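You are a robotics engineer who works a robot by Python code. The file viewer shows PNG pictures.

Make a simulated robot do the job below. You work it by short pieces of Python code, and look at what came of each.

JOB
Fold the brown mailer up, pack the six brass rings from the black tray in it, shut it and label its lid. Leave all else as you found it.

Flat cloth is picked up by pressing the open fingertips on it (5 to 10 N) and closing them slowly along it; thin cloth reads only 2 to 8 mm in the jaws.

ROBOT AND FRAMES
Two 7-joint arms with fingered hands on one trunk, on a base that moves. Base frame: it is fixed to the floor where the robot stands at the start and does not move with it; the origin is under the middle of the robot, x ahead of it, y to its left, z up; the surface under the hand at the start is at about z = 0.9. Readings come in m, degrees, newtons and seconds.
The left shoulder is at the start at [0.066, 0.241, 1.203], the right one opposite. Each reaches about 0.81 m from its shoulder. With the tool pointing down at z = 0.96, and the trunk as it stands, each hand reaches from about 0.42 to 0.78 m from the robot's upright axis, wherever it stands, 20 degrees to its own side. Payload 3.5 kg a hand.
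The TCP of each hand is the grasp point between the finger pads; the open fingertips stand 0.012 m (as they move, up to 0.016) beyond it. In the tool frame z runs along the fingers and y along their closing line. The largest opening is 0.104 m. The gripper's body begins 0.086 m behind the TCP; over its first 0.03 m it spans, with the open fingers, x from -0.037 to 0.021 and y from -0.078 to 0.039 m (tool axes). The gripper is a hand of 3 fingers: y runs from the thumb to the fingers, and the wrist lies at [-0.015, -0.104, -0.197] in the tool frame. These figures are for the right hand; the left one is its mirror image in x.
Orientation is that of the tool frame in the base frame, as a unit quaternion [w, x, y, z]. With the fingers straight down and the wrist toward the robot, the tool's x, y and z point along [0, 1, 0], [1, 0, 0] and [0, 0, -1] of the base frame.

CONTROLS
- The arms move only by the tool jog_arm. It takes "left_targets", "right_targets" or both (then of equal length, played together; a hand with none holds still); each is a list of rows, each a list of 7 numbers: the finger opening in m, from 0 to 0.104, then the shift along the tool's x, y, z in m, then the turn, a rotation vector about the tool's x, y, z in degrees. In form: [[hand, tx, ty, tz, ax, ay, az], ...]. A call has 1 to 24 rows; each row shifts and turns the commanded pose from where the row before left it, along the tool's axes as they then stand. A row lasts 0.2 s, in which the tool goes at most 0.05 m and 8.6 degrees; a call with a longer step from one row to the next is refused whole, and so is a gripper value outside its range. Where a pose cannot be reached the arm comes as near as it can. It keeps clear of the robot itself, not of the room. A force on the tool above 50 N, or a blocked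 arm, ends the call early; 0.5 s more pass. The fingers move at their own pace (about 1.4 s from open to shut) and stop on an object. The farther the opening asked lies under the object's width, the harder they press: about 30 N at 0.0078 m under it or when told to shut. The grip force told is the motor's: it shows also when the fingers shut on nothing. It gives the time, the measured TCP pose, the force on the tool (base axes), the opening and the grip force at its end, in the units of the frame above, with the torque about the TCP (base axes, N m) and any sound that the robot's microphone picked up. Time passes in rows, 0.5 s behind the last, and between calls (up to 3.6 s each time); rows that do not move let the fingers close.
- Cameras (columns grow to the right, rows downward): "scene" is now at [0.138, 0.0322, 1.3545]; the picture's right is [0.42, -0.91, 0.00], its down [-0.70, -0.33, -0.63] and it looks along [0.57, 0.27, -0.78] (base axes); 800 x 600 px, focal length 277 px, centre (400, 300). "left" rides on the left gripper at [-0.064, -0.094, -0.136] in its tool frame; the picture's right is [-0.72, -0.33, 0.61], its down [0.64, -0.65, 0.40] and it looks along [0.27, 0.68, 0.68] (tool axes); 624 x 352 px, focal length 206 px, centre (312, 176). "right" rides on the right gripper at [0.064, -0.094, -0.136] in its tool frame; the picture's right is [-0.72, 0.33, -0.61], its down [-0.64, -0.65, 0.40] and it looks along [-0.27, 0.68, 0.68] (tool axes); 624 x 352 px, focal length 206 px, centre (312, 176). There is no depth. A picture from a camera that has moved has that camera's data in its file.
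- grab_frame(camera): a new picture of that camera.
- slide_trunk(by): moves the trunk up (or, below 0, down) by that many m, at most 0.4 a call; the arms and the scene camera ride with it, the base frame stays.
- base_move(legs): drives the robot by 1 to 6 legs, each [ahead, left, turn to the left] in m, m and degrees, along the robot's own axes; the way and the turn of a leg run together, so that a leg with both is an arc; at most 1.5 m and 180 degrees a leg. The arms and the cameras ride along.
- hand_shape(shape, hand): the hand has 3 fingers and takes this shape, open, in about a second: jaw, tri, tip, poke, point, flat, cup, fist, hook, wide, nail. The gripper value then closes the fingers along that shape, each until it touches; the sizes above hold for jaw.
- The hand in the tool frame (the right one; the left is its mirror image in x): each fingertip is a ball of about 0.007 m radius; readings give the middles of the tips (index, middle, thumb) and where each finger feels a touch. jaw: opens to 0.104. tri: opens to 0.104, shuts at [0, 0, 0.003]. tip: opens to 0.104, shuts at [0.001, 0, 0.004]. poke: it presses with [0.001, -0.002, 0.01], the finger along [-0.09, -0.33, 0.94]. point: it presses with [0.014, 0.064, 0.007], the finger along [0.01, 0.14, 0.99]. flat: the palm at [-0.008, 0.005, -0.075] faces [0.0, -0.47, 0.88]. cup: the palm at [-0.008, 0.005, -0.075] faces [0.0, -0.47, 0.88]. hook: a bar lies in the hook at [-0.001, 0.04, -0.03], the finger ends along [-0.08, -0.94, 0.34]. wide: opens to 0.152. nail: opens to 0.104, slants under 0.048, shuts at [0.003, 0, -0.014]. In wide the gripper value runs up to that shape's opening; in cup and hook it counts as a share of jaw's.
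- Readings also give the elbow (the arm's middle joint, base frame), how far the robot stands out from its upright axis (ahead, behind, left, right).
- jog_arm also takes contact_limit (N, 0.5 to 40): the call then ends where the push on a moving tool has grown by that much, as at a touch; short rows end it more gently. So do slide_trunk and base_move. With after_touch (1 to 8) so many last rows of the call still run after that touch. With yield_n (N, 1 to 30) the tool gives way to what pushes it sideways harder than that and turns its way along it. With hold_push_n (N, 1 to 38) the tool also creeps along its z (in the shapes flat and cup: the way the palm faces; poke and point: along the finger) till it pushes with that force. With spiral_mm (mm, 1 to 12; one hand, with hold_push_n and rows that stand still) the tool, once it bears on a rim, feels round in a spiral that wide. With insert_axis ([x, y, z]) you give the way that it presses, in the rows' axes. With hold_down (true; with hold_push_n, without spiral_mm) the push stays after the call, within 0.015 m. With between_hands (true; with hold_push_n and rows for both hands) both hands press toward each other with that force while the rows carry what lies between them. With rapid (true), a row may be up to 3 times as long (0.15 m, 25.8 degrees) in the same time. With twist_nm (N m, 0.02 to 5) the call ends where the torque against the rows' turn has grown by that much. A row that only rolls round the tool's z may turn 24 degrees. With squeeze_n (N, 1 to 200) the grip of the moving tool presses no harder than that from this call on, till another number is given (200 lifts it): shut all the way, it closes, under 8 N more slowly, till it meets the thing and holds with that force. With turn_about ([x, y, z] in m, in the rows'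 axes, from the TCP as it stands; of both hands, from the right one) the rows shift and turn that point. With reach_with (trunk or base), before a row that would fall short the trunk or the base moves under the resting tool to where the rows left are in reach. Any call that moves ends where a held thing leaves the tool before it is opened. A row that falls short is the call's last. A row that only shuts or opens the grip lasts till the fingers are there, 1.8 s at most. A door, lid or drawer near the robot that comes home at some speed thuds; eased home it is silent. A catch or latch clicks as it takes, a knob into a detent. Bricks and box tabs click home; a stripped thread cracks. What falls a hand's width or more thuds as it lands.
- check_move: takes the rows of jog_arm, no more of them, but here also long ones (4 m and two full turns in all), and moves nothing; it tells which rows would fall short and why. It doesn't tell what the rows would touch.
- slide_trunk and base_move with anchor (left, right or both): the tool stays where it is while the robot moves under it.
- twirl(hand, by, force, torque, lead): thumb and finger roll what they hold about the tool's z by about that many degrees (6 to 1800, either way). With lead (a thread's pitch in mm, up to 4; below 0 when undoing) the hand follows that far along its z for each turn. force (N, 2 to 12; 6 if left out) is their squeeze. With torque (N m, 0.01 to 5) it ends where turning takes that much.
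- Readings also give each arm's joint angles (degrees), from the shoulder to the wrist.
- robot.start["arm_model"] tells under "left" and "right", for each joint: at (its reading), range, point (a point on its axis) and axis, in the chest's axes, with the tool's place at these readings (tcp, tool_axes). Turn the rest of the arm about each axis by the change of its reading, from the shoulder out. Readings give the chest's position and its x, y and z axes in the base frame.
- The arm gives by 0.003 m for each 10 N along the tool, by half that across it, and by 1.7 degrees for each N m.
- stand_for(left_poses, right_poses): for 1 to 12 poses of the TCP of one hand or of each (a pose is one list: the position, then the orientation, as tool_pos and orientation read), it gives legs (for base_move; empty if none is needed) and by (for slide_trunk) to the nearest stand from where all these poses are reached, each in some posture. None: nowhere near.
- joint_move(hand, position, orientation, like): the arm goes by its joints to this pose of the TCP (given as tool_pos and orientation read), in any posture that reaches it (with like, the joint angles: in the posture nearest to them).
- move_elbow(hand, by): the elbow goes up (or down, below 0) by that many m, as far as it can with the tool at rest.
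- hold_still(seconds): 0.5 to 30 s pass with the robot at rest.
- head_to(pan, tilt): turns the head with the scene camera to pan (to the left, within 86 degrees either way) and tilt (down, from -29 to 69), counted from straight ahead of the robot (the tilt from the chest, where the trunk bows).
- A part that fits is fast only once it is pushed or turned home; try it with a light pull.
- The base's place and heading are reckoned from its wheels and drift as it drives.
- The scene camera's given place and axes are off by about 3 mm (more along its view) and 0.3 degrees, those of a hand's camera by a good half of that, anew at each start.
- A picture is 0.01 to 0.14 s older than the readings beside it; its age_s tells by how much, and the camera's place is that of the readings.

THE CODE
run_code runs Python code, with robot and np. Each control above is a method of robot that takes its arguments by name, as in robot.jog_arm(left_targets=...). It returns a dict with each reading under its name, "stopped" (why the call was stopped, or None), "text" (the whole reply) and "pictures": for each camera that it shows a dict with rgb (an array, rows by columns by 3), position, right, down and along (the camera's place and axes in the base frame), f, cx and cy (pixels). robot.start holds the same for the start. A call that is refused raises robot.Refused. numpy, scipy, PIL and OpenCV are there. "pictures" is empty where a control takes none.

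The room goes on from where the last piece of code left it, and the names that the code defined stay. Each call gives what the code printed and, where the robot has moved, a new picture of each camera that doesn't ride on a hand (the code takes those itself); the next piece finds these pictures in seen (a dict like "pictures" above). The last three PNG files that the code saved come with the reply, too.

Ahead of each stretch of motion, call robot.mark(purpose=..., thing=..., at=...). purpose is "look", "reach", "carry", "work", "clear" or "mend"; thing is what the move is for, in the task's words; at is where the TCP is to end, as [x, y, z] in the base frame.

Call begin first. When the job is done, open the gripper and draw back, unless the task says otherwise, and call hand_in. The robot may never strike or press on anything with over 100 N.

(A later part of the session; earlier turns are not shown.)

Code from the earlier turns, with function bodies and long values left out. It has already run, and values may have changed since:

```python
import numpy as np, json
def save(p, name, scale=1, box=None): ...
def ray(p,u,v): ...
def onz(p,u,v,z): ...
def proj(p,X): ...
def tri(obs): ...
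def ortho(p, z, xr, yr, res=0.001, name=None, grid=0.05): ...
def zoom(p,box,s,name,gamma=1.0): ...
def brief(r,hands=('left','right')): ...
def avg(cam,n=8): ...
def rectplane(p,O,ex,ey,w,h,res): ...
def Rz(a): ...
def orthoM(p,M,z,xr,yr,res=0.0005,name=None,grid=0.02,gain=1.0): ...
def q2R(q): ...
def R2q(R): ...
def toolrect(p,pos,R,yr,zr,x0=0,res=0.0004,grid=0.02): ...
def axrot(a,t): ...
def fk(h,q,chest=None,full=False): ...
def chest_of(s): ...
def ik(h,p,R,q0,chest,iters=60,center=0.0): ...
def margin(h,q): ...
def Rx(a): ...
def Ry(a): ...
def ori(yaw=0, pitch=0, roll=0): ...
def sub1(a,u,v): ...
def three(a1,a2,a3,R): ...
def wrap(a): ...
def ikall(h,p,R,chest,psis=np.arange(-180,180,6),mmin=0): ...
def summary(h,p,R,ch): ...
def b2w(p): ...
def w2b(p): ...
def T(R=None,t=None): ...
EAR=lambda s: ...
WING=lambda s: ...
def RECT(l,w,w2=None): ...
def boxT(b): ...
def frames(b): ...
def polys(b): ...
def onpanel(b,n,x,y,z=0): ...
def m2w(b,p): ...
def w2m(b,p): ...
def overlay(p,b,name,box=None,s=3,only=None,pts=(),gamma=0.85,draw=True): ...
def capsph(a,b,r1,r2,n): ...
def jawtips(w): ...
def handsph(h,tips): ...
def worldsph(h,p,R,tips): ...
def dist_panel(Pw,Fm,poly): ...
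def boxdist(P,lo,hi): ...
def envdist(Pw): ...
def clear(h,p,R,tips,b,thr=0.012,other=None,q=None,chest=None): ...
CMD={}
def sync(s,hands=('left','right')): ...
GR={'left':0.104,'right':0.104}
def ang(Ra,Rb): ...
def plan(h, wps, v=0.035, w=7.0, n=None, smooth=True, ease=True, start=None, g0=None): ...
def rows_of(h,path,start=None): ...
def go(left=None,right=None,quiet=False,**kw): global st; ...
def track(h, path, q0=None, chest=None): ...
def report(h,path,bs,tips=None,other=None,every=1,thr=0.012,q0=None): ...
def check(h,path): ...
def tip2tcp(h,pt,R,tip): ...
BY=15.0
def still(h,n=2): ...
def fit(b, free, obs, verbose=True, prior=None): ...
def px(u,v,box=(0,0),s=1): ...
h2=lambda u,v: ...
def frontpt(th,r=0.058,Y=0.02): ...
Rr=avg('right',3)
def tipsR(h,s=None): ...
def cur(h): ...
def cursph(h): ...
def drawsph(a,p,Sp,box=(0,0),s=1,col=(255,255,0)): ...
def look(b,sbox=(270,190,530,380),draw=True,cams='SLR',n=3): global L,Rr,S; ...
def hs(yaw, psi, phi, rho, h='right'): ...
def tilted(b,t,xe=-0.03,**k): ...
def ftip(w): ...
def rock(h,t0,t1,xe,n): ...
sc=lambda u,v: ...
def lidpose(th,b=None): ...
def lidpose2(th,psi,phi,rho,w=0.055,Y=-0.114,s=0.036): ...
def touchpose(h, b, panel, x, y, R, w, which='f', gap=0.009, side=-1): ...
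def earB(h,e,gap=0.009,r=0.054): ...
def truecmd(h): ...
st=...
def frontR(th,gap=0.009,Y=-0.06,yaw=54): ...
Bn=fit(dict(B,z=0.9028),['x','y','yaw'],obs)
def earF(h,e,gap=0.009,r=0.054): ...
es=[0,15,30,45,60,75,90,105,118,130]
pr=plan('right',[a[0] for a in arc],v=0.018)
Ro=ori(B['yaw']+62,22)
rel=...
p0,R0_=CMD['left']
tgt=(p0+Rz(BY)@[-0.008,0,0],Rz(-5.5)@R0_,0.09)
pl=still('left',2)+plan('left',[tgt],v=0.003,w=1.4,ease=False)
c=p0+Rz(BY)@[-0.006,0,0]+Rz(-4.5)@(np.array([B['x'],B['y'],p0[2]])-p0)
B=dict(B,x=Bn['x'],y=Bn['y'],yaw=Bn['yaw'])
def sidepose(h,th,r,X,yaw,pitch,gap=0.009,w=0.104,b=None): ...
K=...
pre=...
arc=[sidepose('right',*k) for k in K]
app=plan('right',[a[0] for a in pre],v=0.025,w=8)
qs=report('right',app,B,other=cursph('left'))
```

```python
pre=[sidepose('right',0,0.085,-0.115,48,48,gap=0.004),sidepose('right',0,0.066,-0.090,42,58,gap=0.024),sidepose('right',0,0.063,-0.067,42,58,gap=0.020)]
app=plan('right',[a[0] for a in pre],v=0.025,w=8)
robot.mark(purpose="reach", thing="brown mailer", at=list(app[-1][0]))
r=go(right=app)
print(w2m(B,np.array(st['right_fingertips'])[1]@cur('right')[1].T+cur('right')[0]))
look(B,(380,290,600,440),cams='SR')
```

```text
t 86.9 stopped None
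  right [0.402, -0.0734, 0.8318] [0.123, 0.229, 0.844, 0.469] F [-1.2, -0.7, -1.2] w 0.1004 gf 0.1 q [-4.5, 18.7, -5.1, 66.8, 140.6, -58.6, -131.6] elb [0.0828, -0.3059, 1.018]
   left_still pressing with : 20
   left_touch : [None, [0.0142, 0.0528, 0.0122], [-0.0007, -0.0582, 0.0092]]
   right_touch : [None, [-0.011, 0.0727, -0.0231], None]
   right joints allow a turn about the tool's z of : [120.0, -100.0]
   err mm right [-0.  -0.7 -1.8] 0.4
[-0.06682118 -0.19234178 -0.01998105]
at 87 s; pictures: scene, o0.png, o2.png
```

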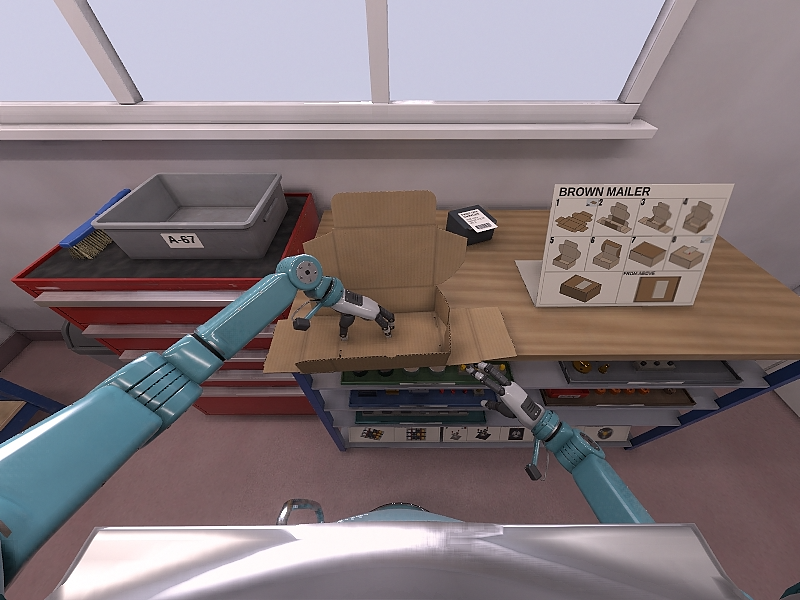

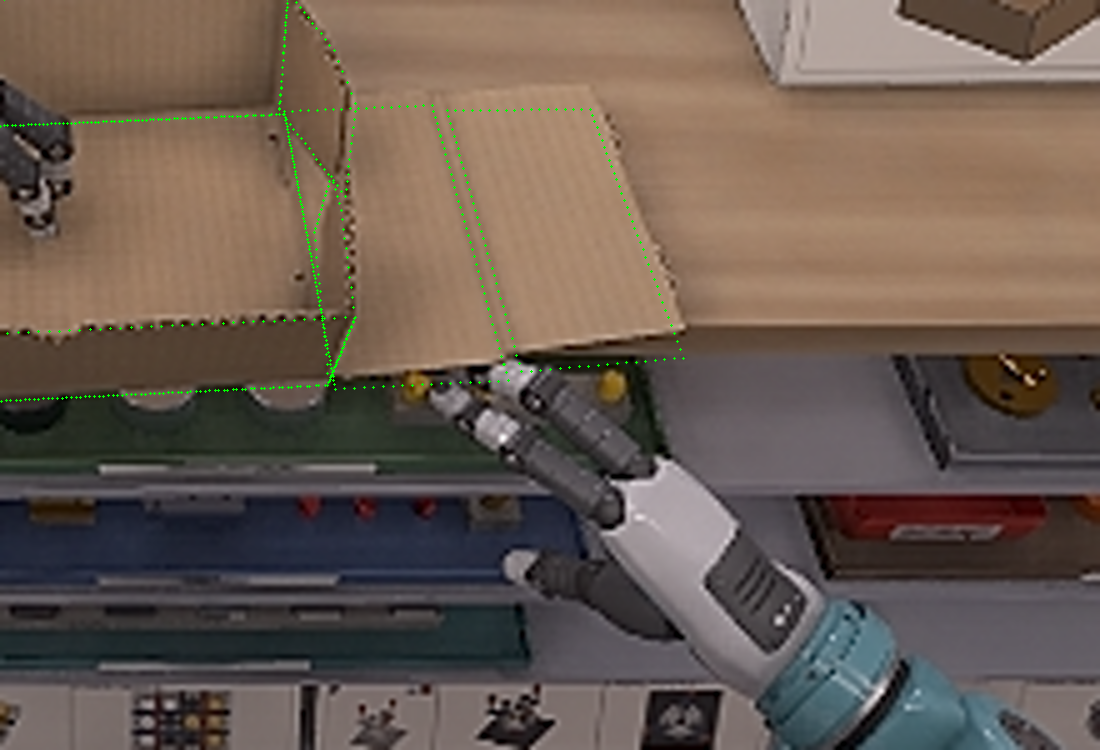

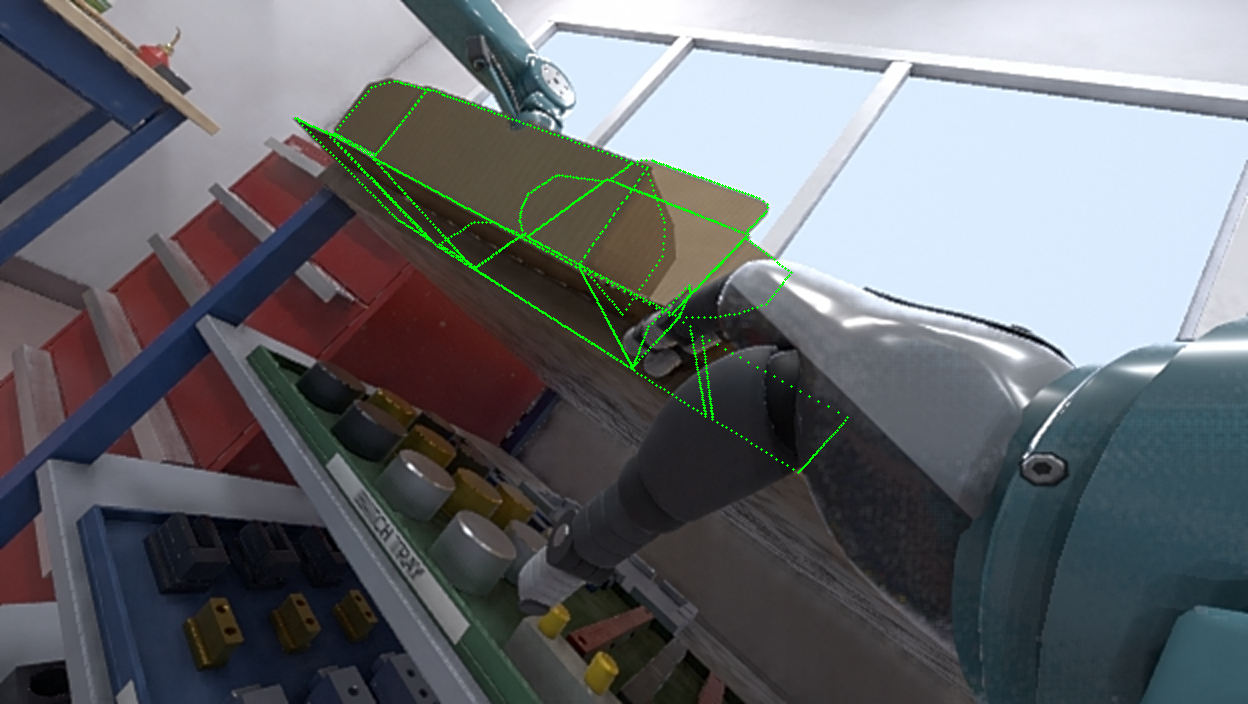

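```python
def two(K,t,L1,L2,sg):
    d=np.linalg.norm(t-K); u=(t-K)/d; nn=sg*np.array([0,u[2],-u[1]]); nn/=np.linalg.norm(nn)
    a=np.clip((d*d+L1*L1-L2*L2)/(2*d),0,L1); return K+u*a+nn*np.sqrt(max(L1*L1-a*a,0))
def handsph(h,tips):
    tips=np.array(tips,float); S=[];N=[]
    def add(n,l): S.extend(l); N.extend([n]*len(l))
    for k,x in ((0,0.008),(1,-0.015)):
        K=np.array([x,0.030,-0.069]); t=tips[k]; P=two(K,t,0.053,0.031,1)
        add('fing',capsph(K,P,0.0105,0.0098,6)+capsph(P,t,0.0098,0.0075,5))
    K=np.array([0.004,-0.028,-0.072]); t=tips[2]; P=two(K,t,0.060,0.024,-1)
    add('thumb',capsph(K,K+(P-K)*0.45,0.020,0.014,3)+capsph(K+(P-K)*0.6,P,0.011,0.010,3)+capsph(P,t,0.010,0.0075,4))
    for x in (-0.014,0.007): add('palm',capsph([x,0.024,-0.078],[x-0.005,-0.045,-0.112],0.014,0.020,6))
    add('flange',capsph([-0.015,-0.068,-0.143],[-0.015,-0.085,-0.17],0.036,0.036,3))
    add('wrist',[np.array([-0.015,-0.104,-0.197,0.053])])
    add('cam',capsph([0.02,-0.08,-0.145],[0.068,-0.102,-0.144],0.010,0.021,4))
    S=np.array(S)
    if h=='left': S[:,0]*=-1
    return S,np.array(N)
K=[(0,0.063,-0.068,42,58,0.012),(12,0.066,-0.067,43,56,0.012),(25,0.076,-0.061,45,52,0.012),(42,0.10,-0.054,52,44,0.011),(60,0.128,-0.044,66,32,0.010),(78,0.14,-0.028,81,20,0.009),(94,0.14,-0.012,90,12,0.009)]
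arc=[sidepose('right',*k) for k in K]
pr=plan('right',[a[0] for a in arc],v=0.018,w=6); check('right',pr); print(len(pr))
robot.mark(purpose="work", thing="brown mailer", at=list(pr[-1][0]))
r=go(right=pr+[pr[-1]]*2)
B.update(oR=86,lR=9,iR=9,eBR=86); look(B,(300,200,580,420))
```

```text
check right every row is in reach
right fingertips at the last pose, as now bent (base frame): [[0.444, 0.03, 1.043], [0.46, 0.036, 1.042], [0.485, -0.078, 1.02]]
16
t 91.8 stopped None
  right [0.4687, -0.0229, 1.0341] [-0.017, -0.154, 0.982, 0.105] F [-0.1, -0.8, -0.1] w 0.0999 gf 0.1 q [54.2, 39.0, -45.1, 83.1, 101.9, -79.0, -63.9] elb [0.3131, -0.3286, 1.1629]
   left_mean force : [-0.63, 3.35, 20.96]
   left_still pressing with : 20
   left_touch : [None, [0.0146, 0.0528, 0.0116], [-0.0014, -0.0571, 0.0092]]
   right_mean force : [0.3, -0.68, 0.28]
   right_touch : [None, [-0.0105, 0.0731, -0.0088], None]
   right joints allow a turn about the tool's z of : [210.0, -120.0]
   err mm right [1.5 0.7 0.7] 0.3
at 92 s; pictures: scene, o0.png, o1.png, o2.png
```

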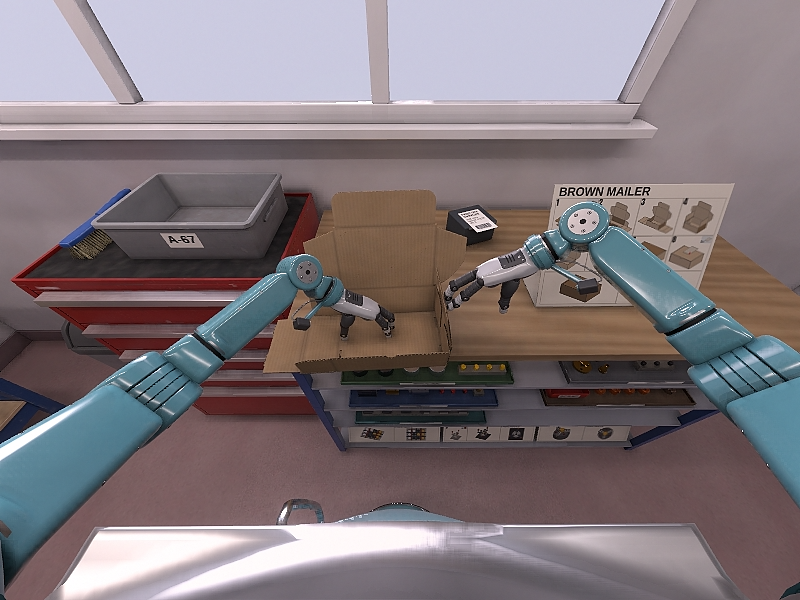

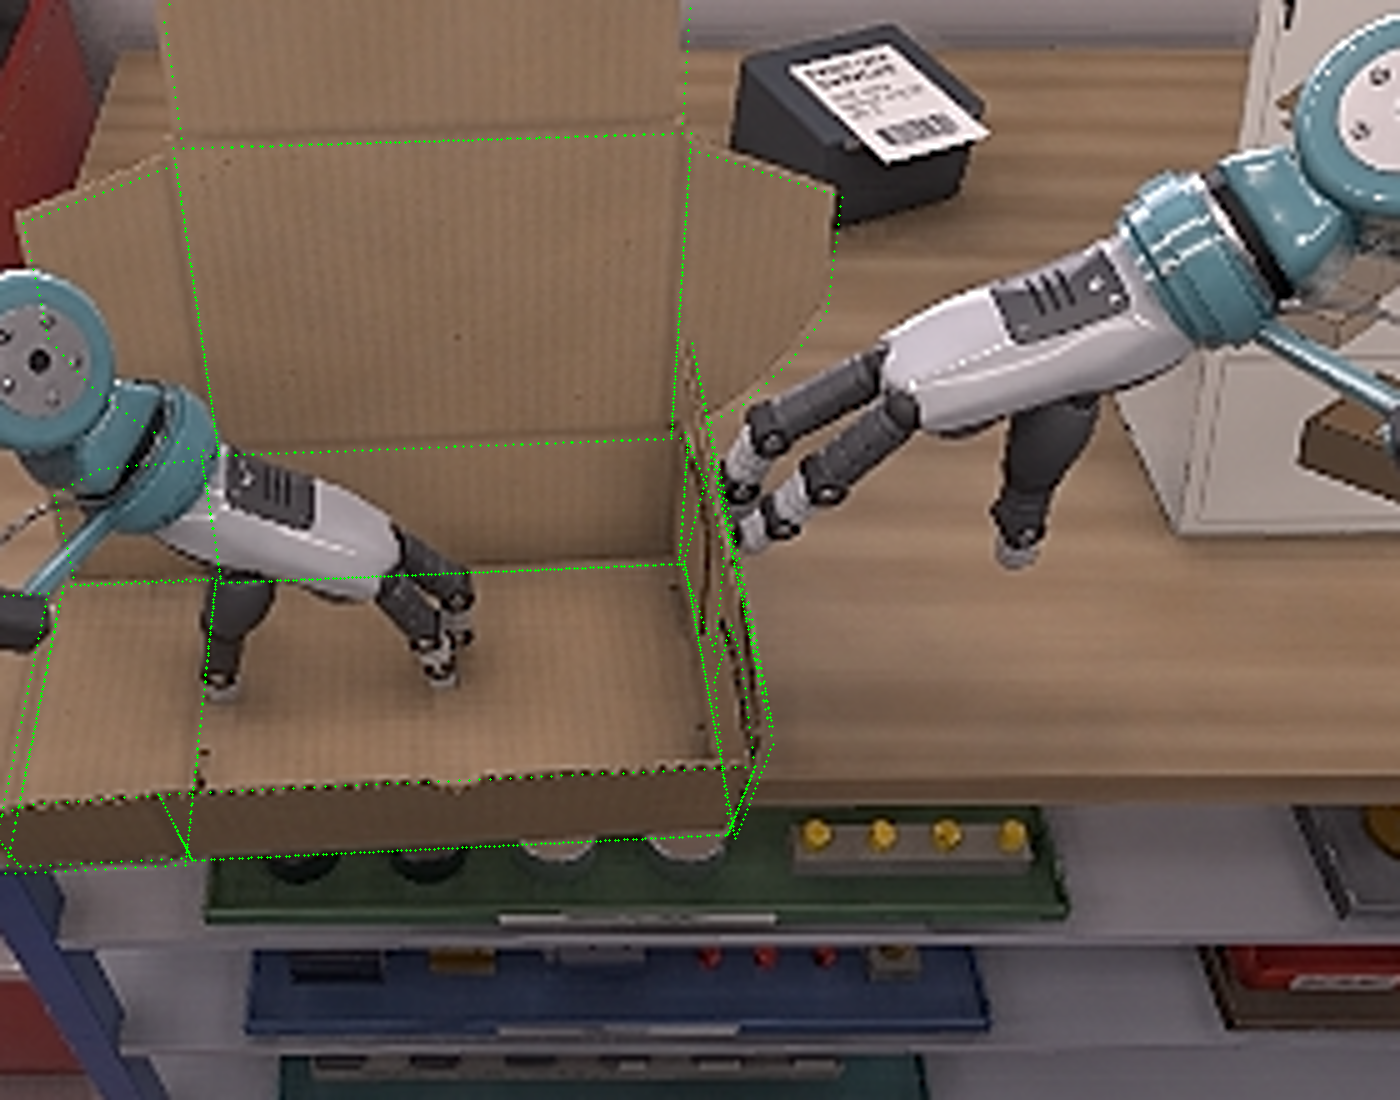

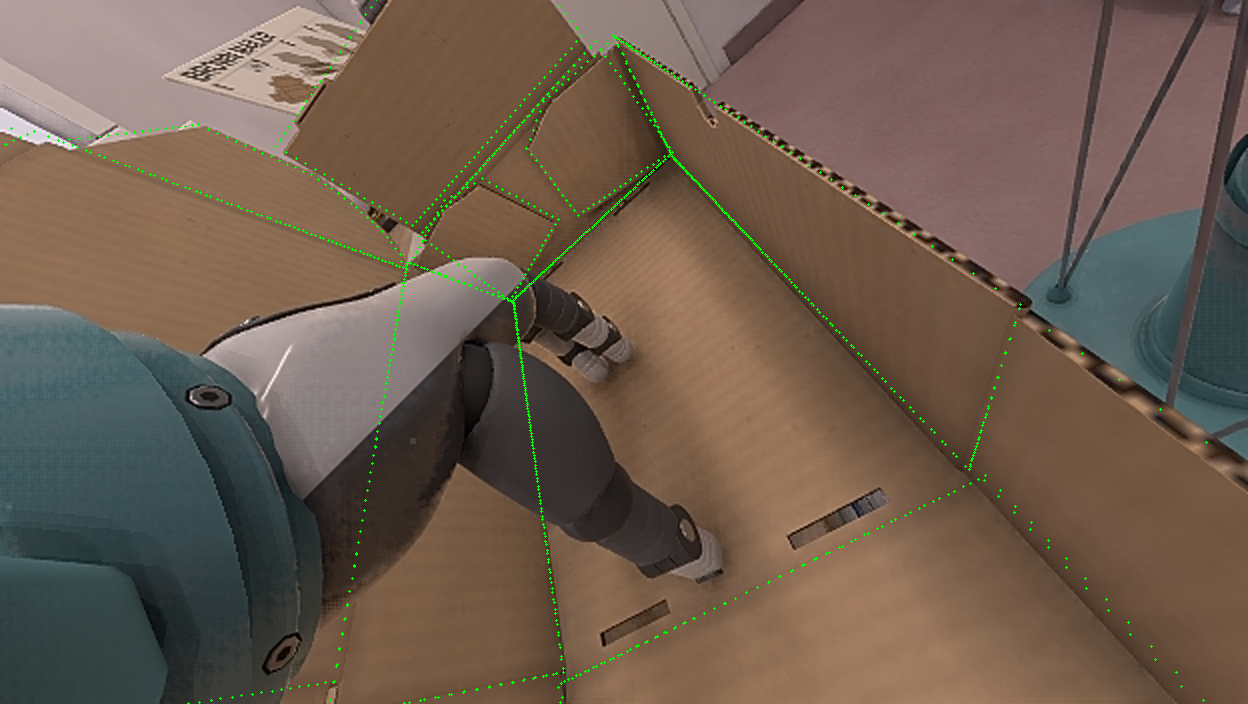

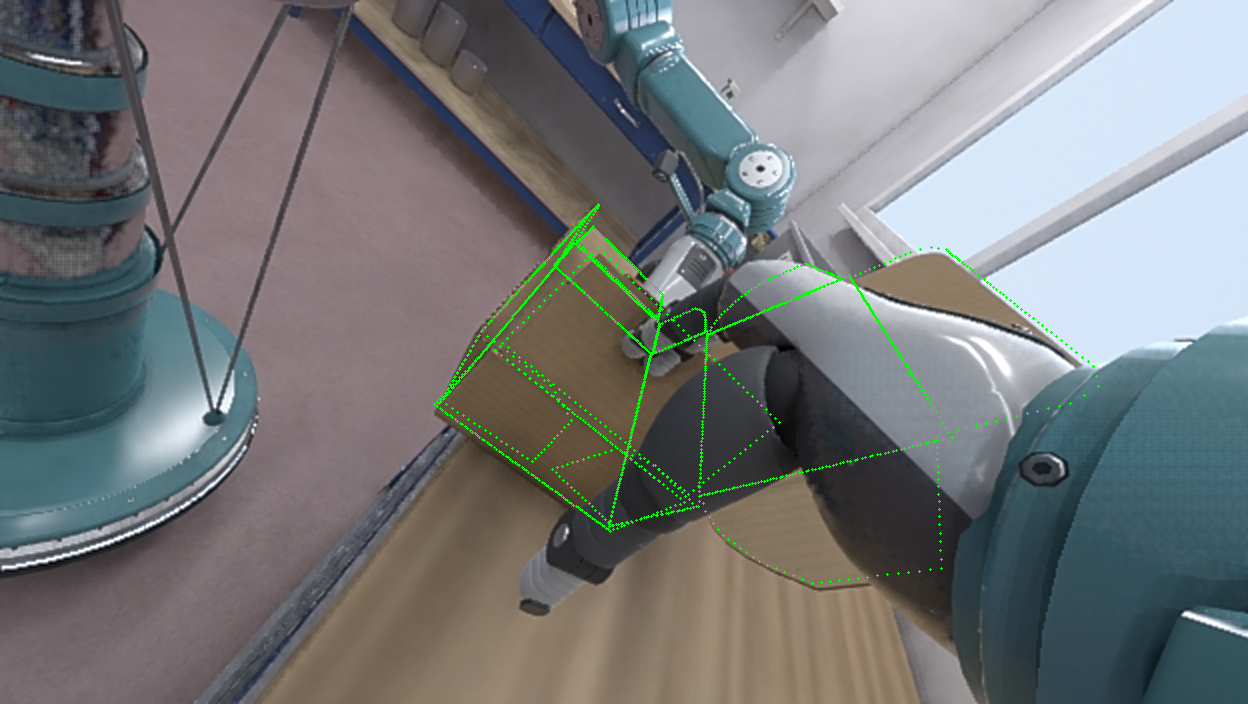

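```python
def rollpose(h,phi,a=0.055,pitch=12,w=0.104,outer=90,X=-0.002,gap=0.010,b=None):
    s=1 if h=='right' else -1; k='R' if h=='right' else 'L'
    b=dict(b or B,**{'o'+k:outer,'l'+k:phi/2,'i'+k:phi/2}); R=ori(b['yaw']+s*90,pitch)
    return touchpose(h,b,'i'+k,a,s*X,R,w,gap=gap),b
phs=[25,40,55,70,83,95]
arc=[rollpose('right',f,X=np.interp(f,[20,60],[-0.016,-0.004])) for f in phs]
report('right',[a[0] for a in arc],[a[1] for a in arc],other=cursph('left'))
pr=plan('right',[a[0] for a in arc],v=0.012); check('right',pr)
robot.mark(purpose="work", thing="brown mailer", at=list(pr[-1][0]))
r=go(right=pr+[pr[-1]]*2)
B.update(oR=90,lR=47,iR=48,eBR=90,eFR=90); look(B,(300,200,580,420))
```

```text
0 ([55, 37, -46, 82, 101, -78, -63], 36) ['fing-iR:1']
1 ([56, 35, -48, 81, 100, -77, -63], 38) ['fing-iR:1']
2 ([56, 33, -49, 79, 99, -76, -63], 39) ['fing-iR:1']
3 ([56, 31, -50, 78, 98, -74, -64], 40) ['fing-iR:1']
4 ([55, 30, -51, 77, 97, -73, -65], 41) ['fing-iR:1']
5 ([54, 30, -51, 75, 97, -72, -66], 42) ['fing-iR:1']
check right every row is in reach
right fingertips at the last pose, as now bent (base frame): [[0.442, 0.091, 0.99], [0.456, 0.098, 0.99], [0.482, -0.016, 0.968]]
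t 94.6 stopped None
  right [0.464, 0.0405, 0.9826] [-0.016, -0.154, 0.982, 0.109] F [0.8, 0.3, 3.5] w 0.1006 gf 0.0 q [53.3, 29.4, -50.2, 75.3, 97.0, -72.2, -66.3] elb [0.3149, -0.2839, 1.1431]
   left_mean force : [-0.39, 3.27, 20.31]
   left_still pressing with : 20
   left_touch : [None, [0.0136, 0.0545, 0.0123], [-0.0004, -0.0569, 0.011]]
   right_mean force : [0.71, -0.97, 3.99]
   right_touch : [None, [-0.0102, 0.0643, 0.0108], None]
   right joints allow a turn about the tool's z of : [220.0, -110.0]
   err mm right [-0.4  1.9  1.6] 0.7
at 95 s; pictures: scene, o0.png, o1.png, o2.png
```

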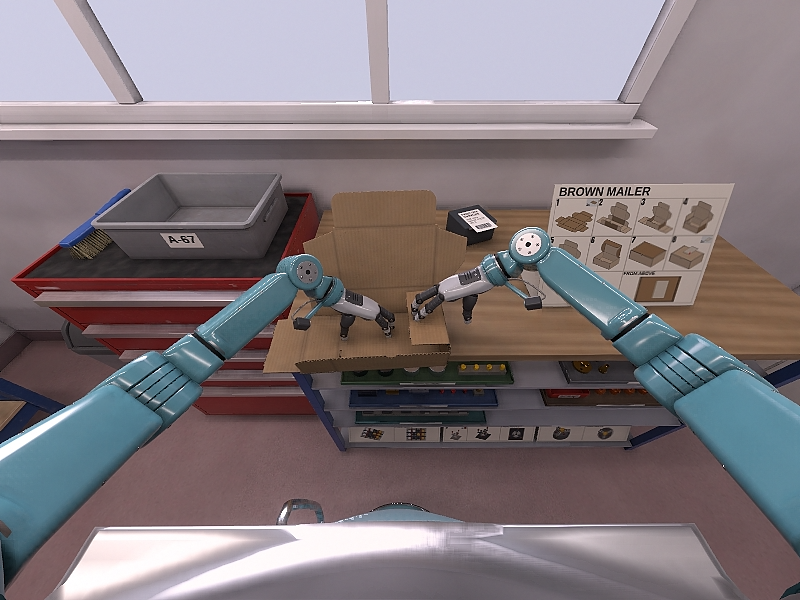

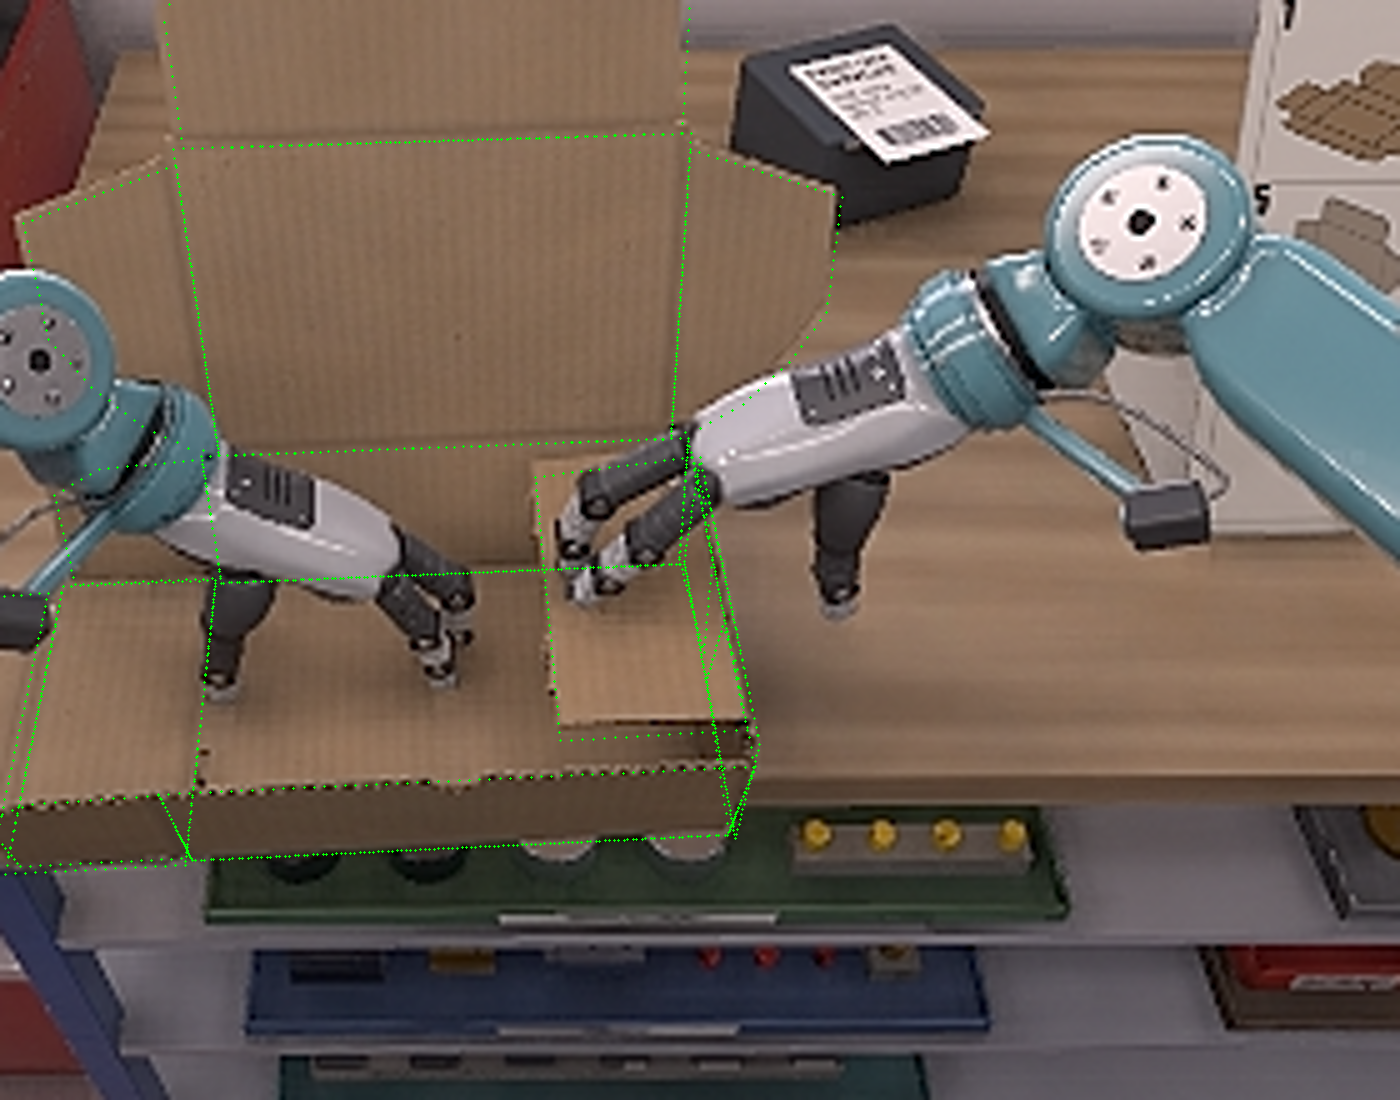

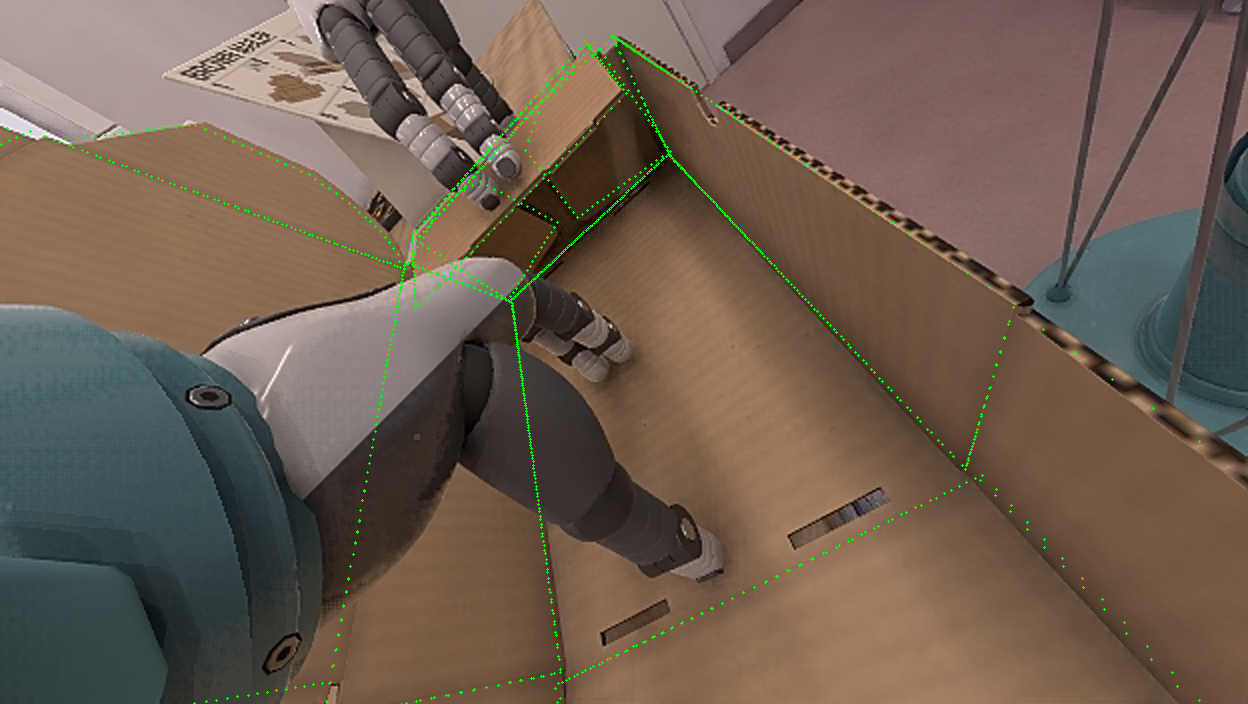

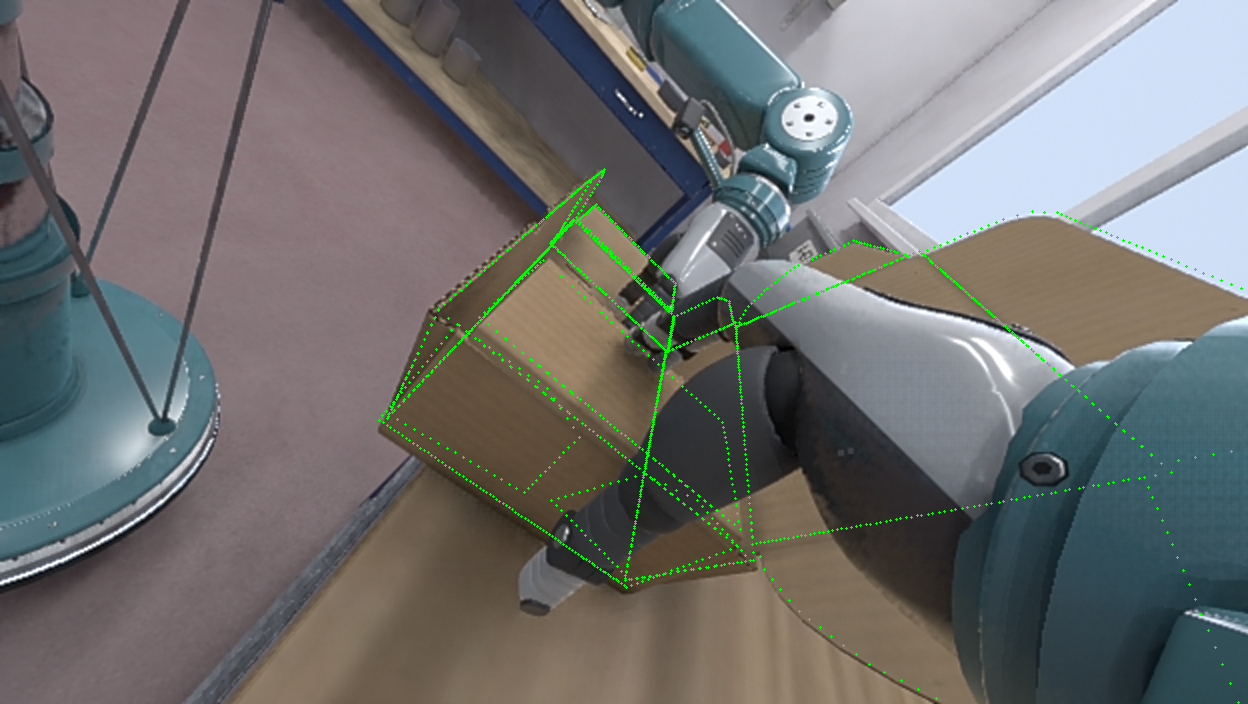

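```python
def pinchpose(h,phi,a,pitch,thumbgap=0.0,X=-0.002,b=None):
    s=1 if h=='right' else -1; w=0.06
    for _ in range(6):
        (p,R,w),bb=rollpose(h,phi,a,pitch,w,X=X,gap=0.009,b=b); t=jawtips(w)[2]
        yt=w2m(bb,p+R@t)[1]; want=-s*(0.1305+thumbgap); w=float(np.clip(w+s*(yt-want)/np.cos(np.radians(pitch)),0,0.104))
    return rollpose(h,phi,a,pitch,w,X=X,gap=0.009,b=b)
K=[(104,0.055,12,0.022),(114,0.054,12,0.008),(126,0.052,10,0.001),(138,0.050,8,0),(150,0.048,6,0)]
arc=[pinchpose('right',*k) for k in K]; print([round(a[0][2],3) for a in arc])
report('right',[a[0] for a in arc],[a[1] for a in arc],other=cursph('left'))
GR['right']=0.104
pr=plan('right',[a[0] for a in arc],v=0.008); check('right',pr); print(len(pr))
robot.mark(purpose="work", thing="brown mailer", at=list(pr[-1][0]))
r=go(right=pr+[pr[-1]]*2)
B.update(lR=75,iR=75,back=81); look(B,(300,200,580,420))
```

```text
[0.079, 0.062, 0.049, 0.041, 0.033]
0 ([54, 28, -52, 74, 97, -71, -66], 44) ['fing-iR:0']
1 ([54, 27, -53, 73, 96, -70, -67], 45) ['thumb-oR:8', 'fing-iR:0']
2 ([54, 26, -54, 73, 94, -70, -66], 45) ['thumb-eFR:5', 'thumb-oR:1', 'fing-iR:0']
3 ([54, 26, -54, 72, 92, -70, -65], 44) ['thumb-eFR:4', 'thumb-eBR:12', 'thumb-oR:0', 'thumb-lR:11', 'fing-iR:0']
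4 ([54, 25, -54, 72, 90, -71, -64], 43) ['thumb-eFR:4', 'thumb-eBR:11', 'thumb-oR:0', 'thumb-lR:10', 'fing-iR:0']
check right every row is in reach
right fingertips at the last pose, as now bent (base frame): [[0.439, 0.106, 0.949], [0.454, 0.113, 0.949], [0.48, -0.004, 0.939]]
7
t 97.6 stopped stopped in row 8 (right hand): the force on the tool passed its limit at 50 N (the readings are from after the stop); the commanded pose is now the measured one
  right [0.4647, 0.0573, 0.9863] [-0.01, -0.157, 0.981, 0.116] F [-0.4, -4.5, 8.7] w 0.0273 gf 30.2 q [53.8, 27.2, -49.9, 74.6, 95.9, -71.8, -65.9] elb [0.3182, -0.271, 1.1382]
   left_touch : [None, [0.0143, 0.0536, 0.0117], [-0.0003, -0.0536, 0.0097]]
   right_touch : [[0.0084, 0.0211, 0.0103], [-0.0078, 0.018, 0.0098], [0.0006, -0.0162, 0.0046]]
   right joints allow a turn about the tool's z of : [220.0, -80.0]
   stops so far : 1, the hardest at 50 N
   stopped in row 8 (right hand) : the force on the tool passed its limit at 50 N (the readings are from after the stop); the commanded pose is now the measured one
   err mm right [0. 0. 0.] 0.0
at 98 s; hardest force stop 50 N; pictures: scene, o0.png, o1.png, o2.png
```

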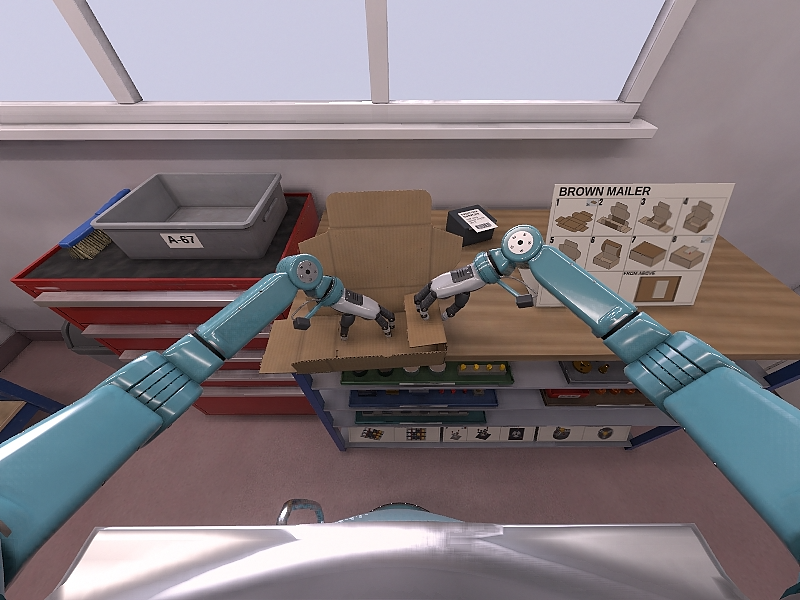

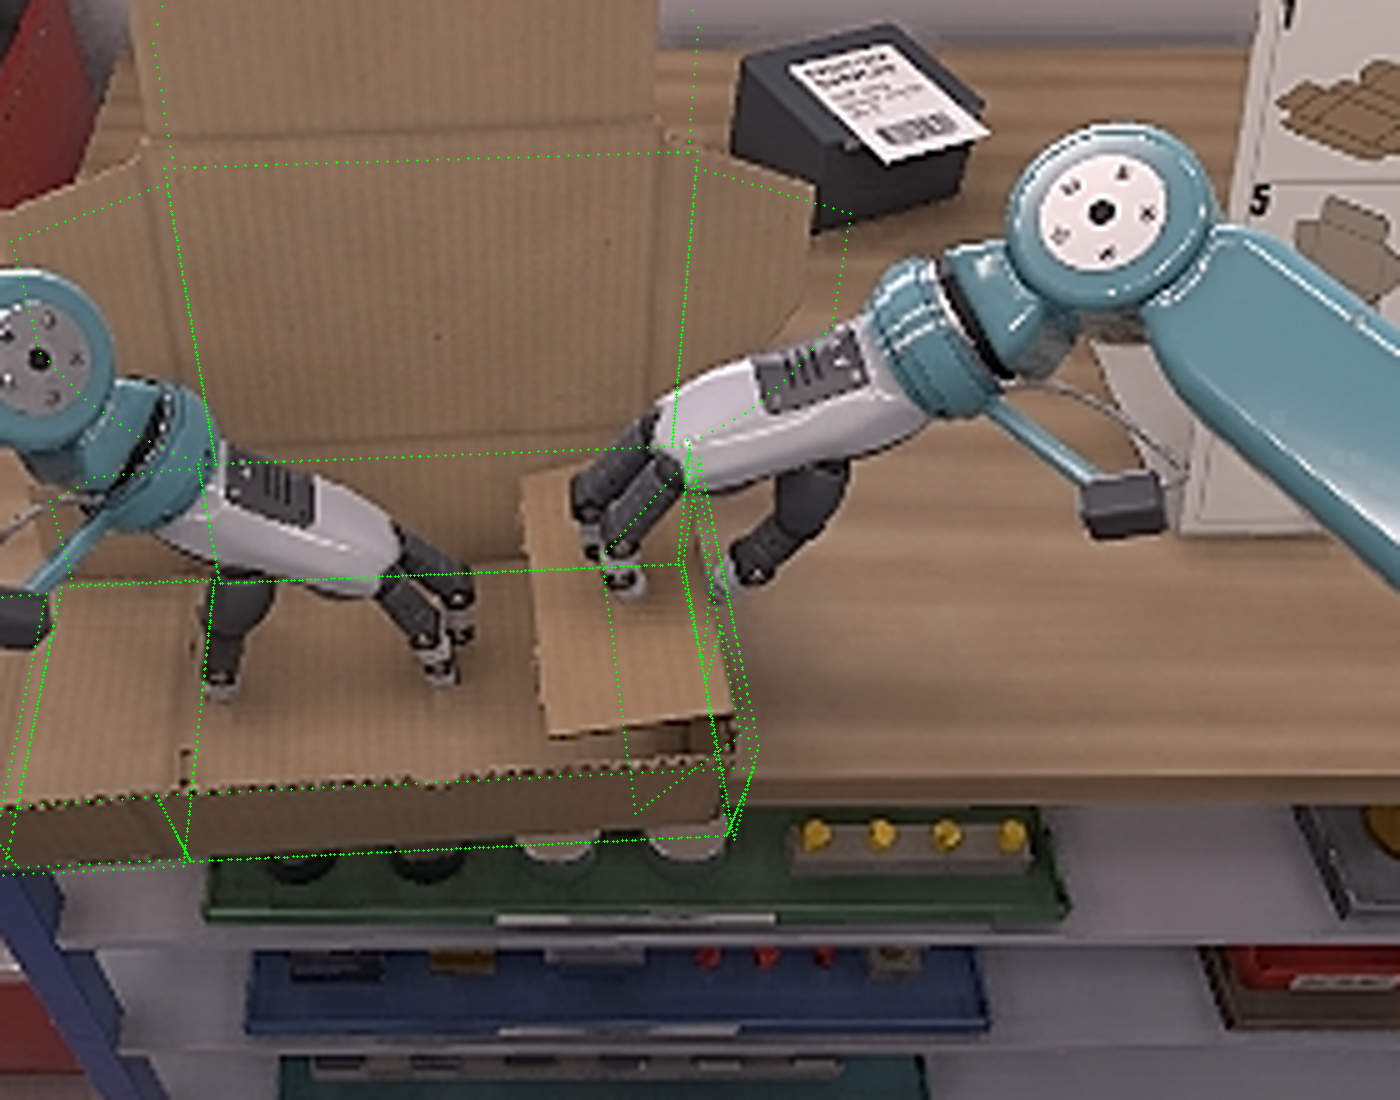

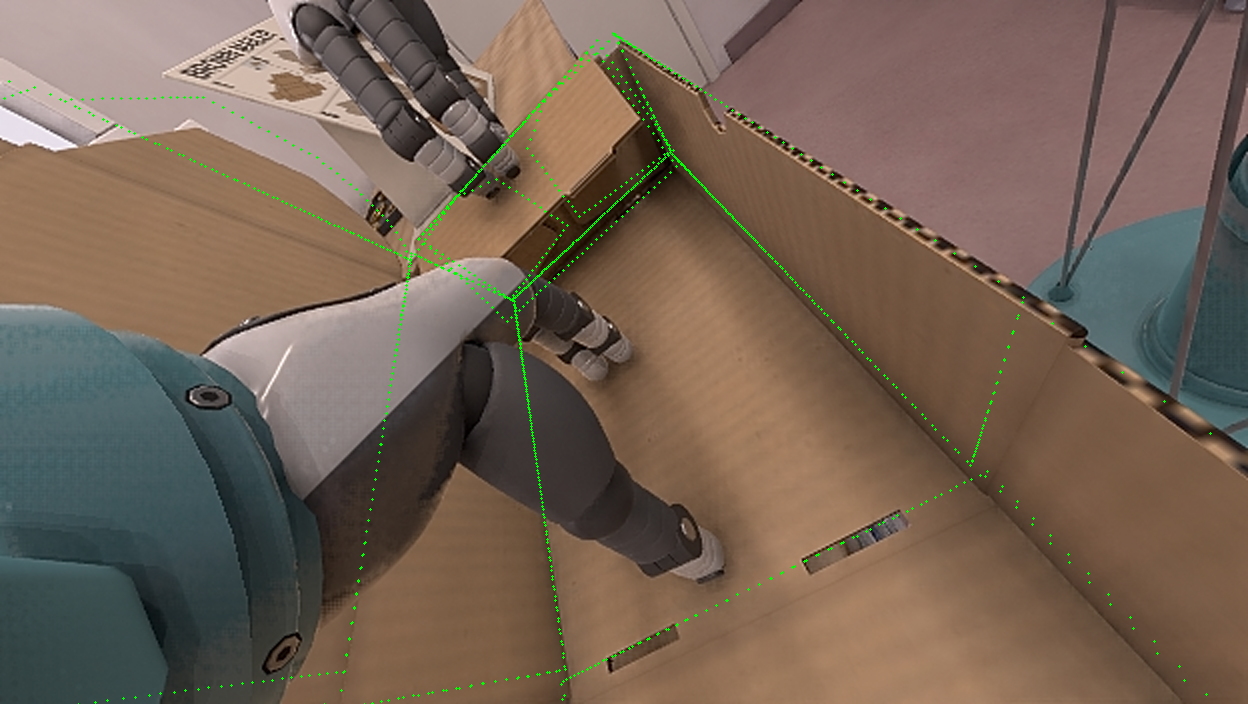

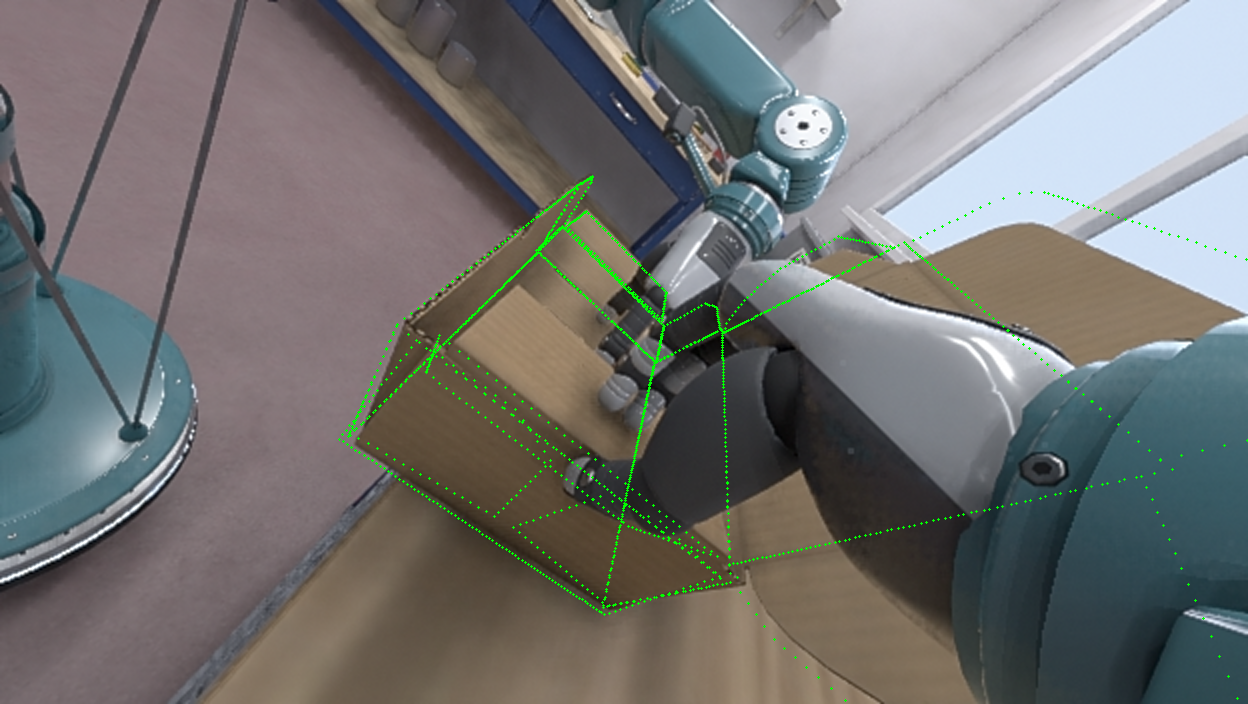

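```python
L=avg('left',8); Rr=avg('right',8); S=avg('scene',8)
zoom(L,(180,0,370,170),8,'z0.png',0.55)
zoom(Rr,(160,110,400,320),6.5,'z1.png',0.7)
zoom(S,(390,270,480,380),12,'z2.png',0.7)
print(st['left_wrist_force'],st['right_fingertips'])
for t in st['right_touch']: print(w2m(B,cur('right')[0]+cur('right')[1]@t))
```

```text
[-0.2, -0.1, 3.3] [[0.0053, 0.0202, 0.0028], [-0.0116, 0.0202, 0.0019], [0.0011, -0.0196, 0.0033]]
[-0.0087612  -0.07862286  0.08100371]
[ 0.00744657 -0.08172225  0.08104737]
[-0.00083589 -0.11621614  0.07807882]
at 98 s; pictures: z0.png, z1.png, z2.png
```

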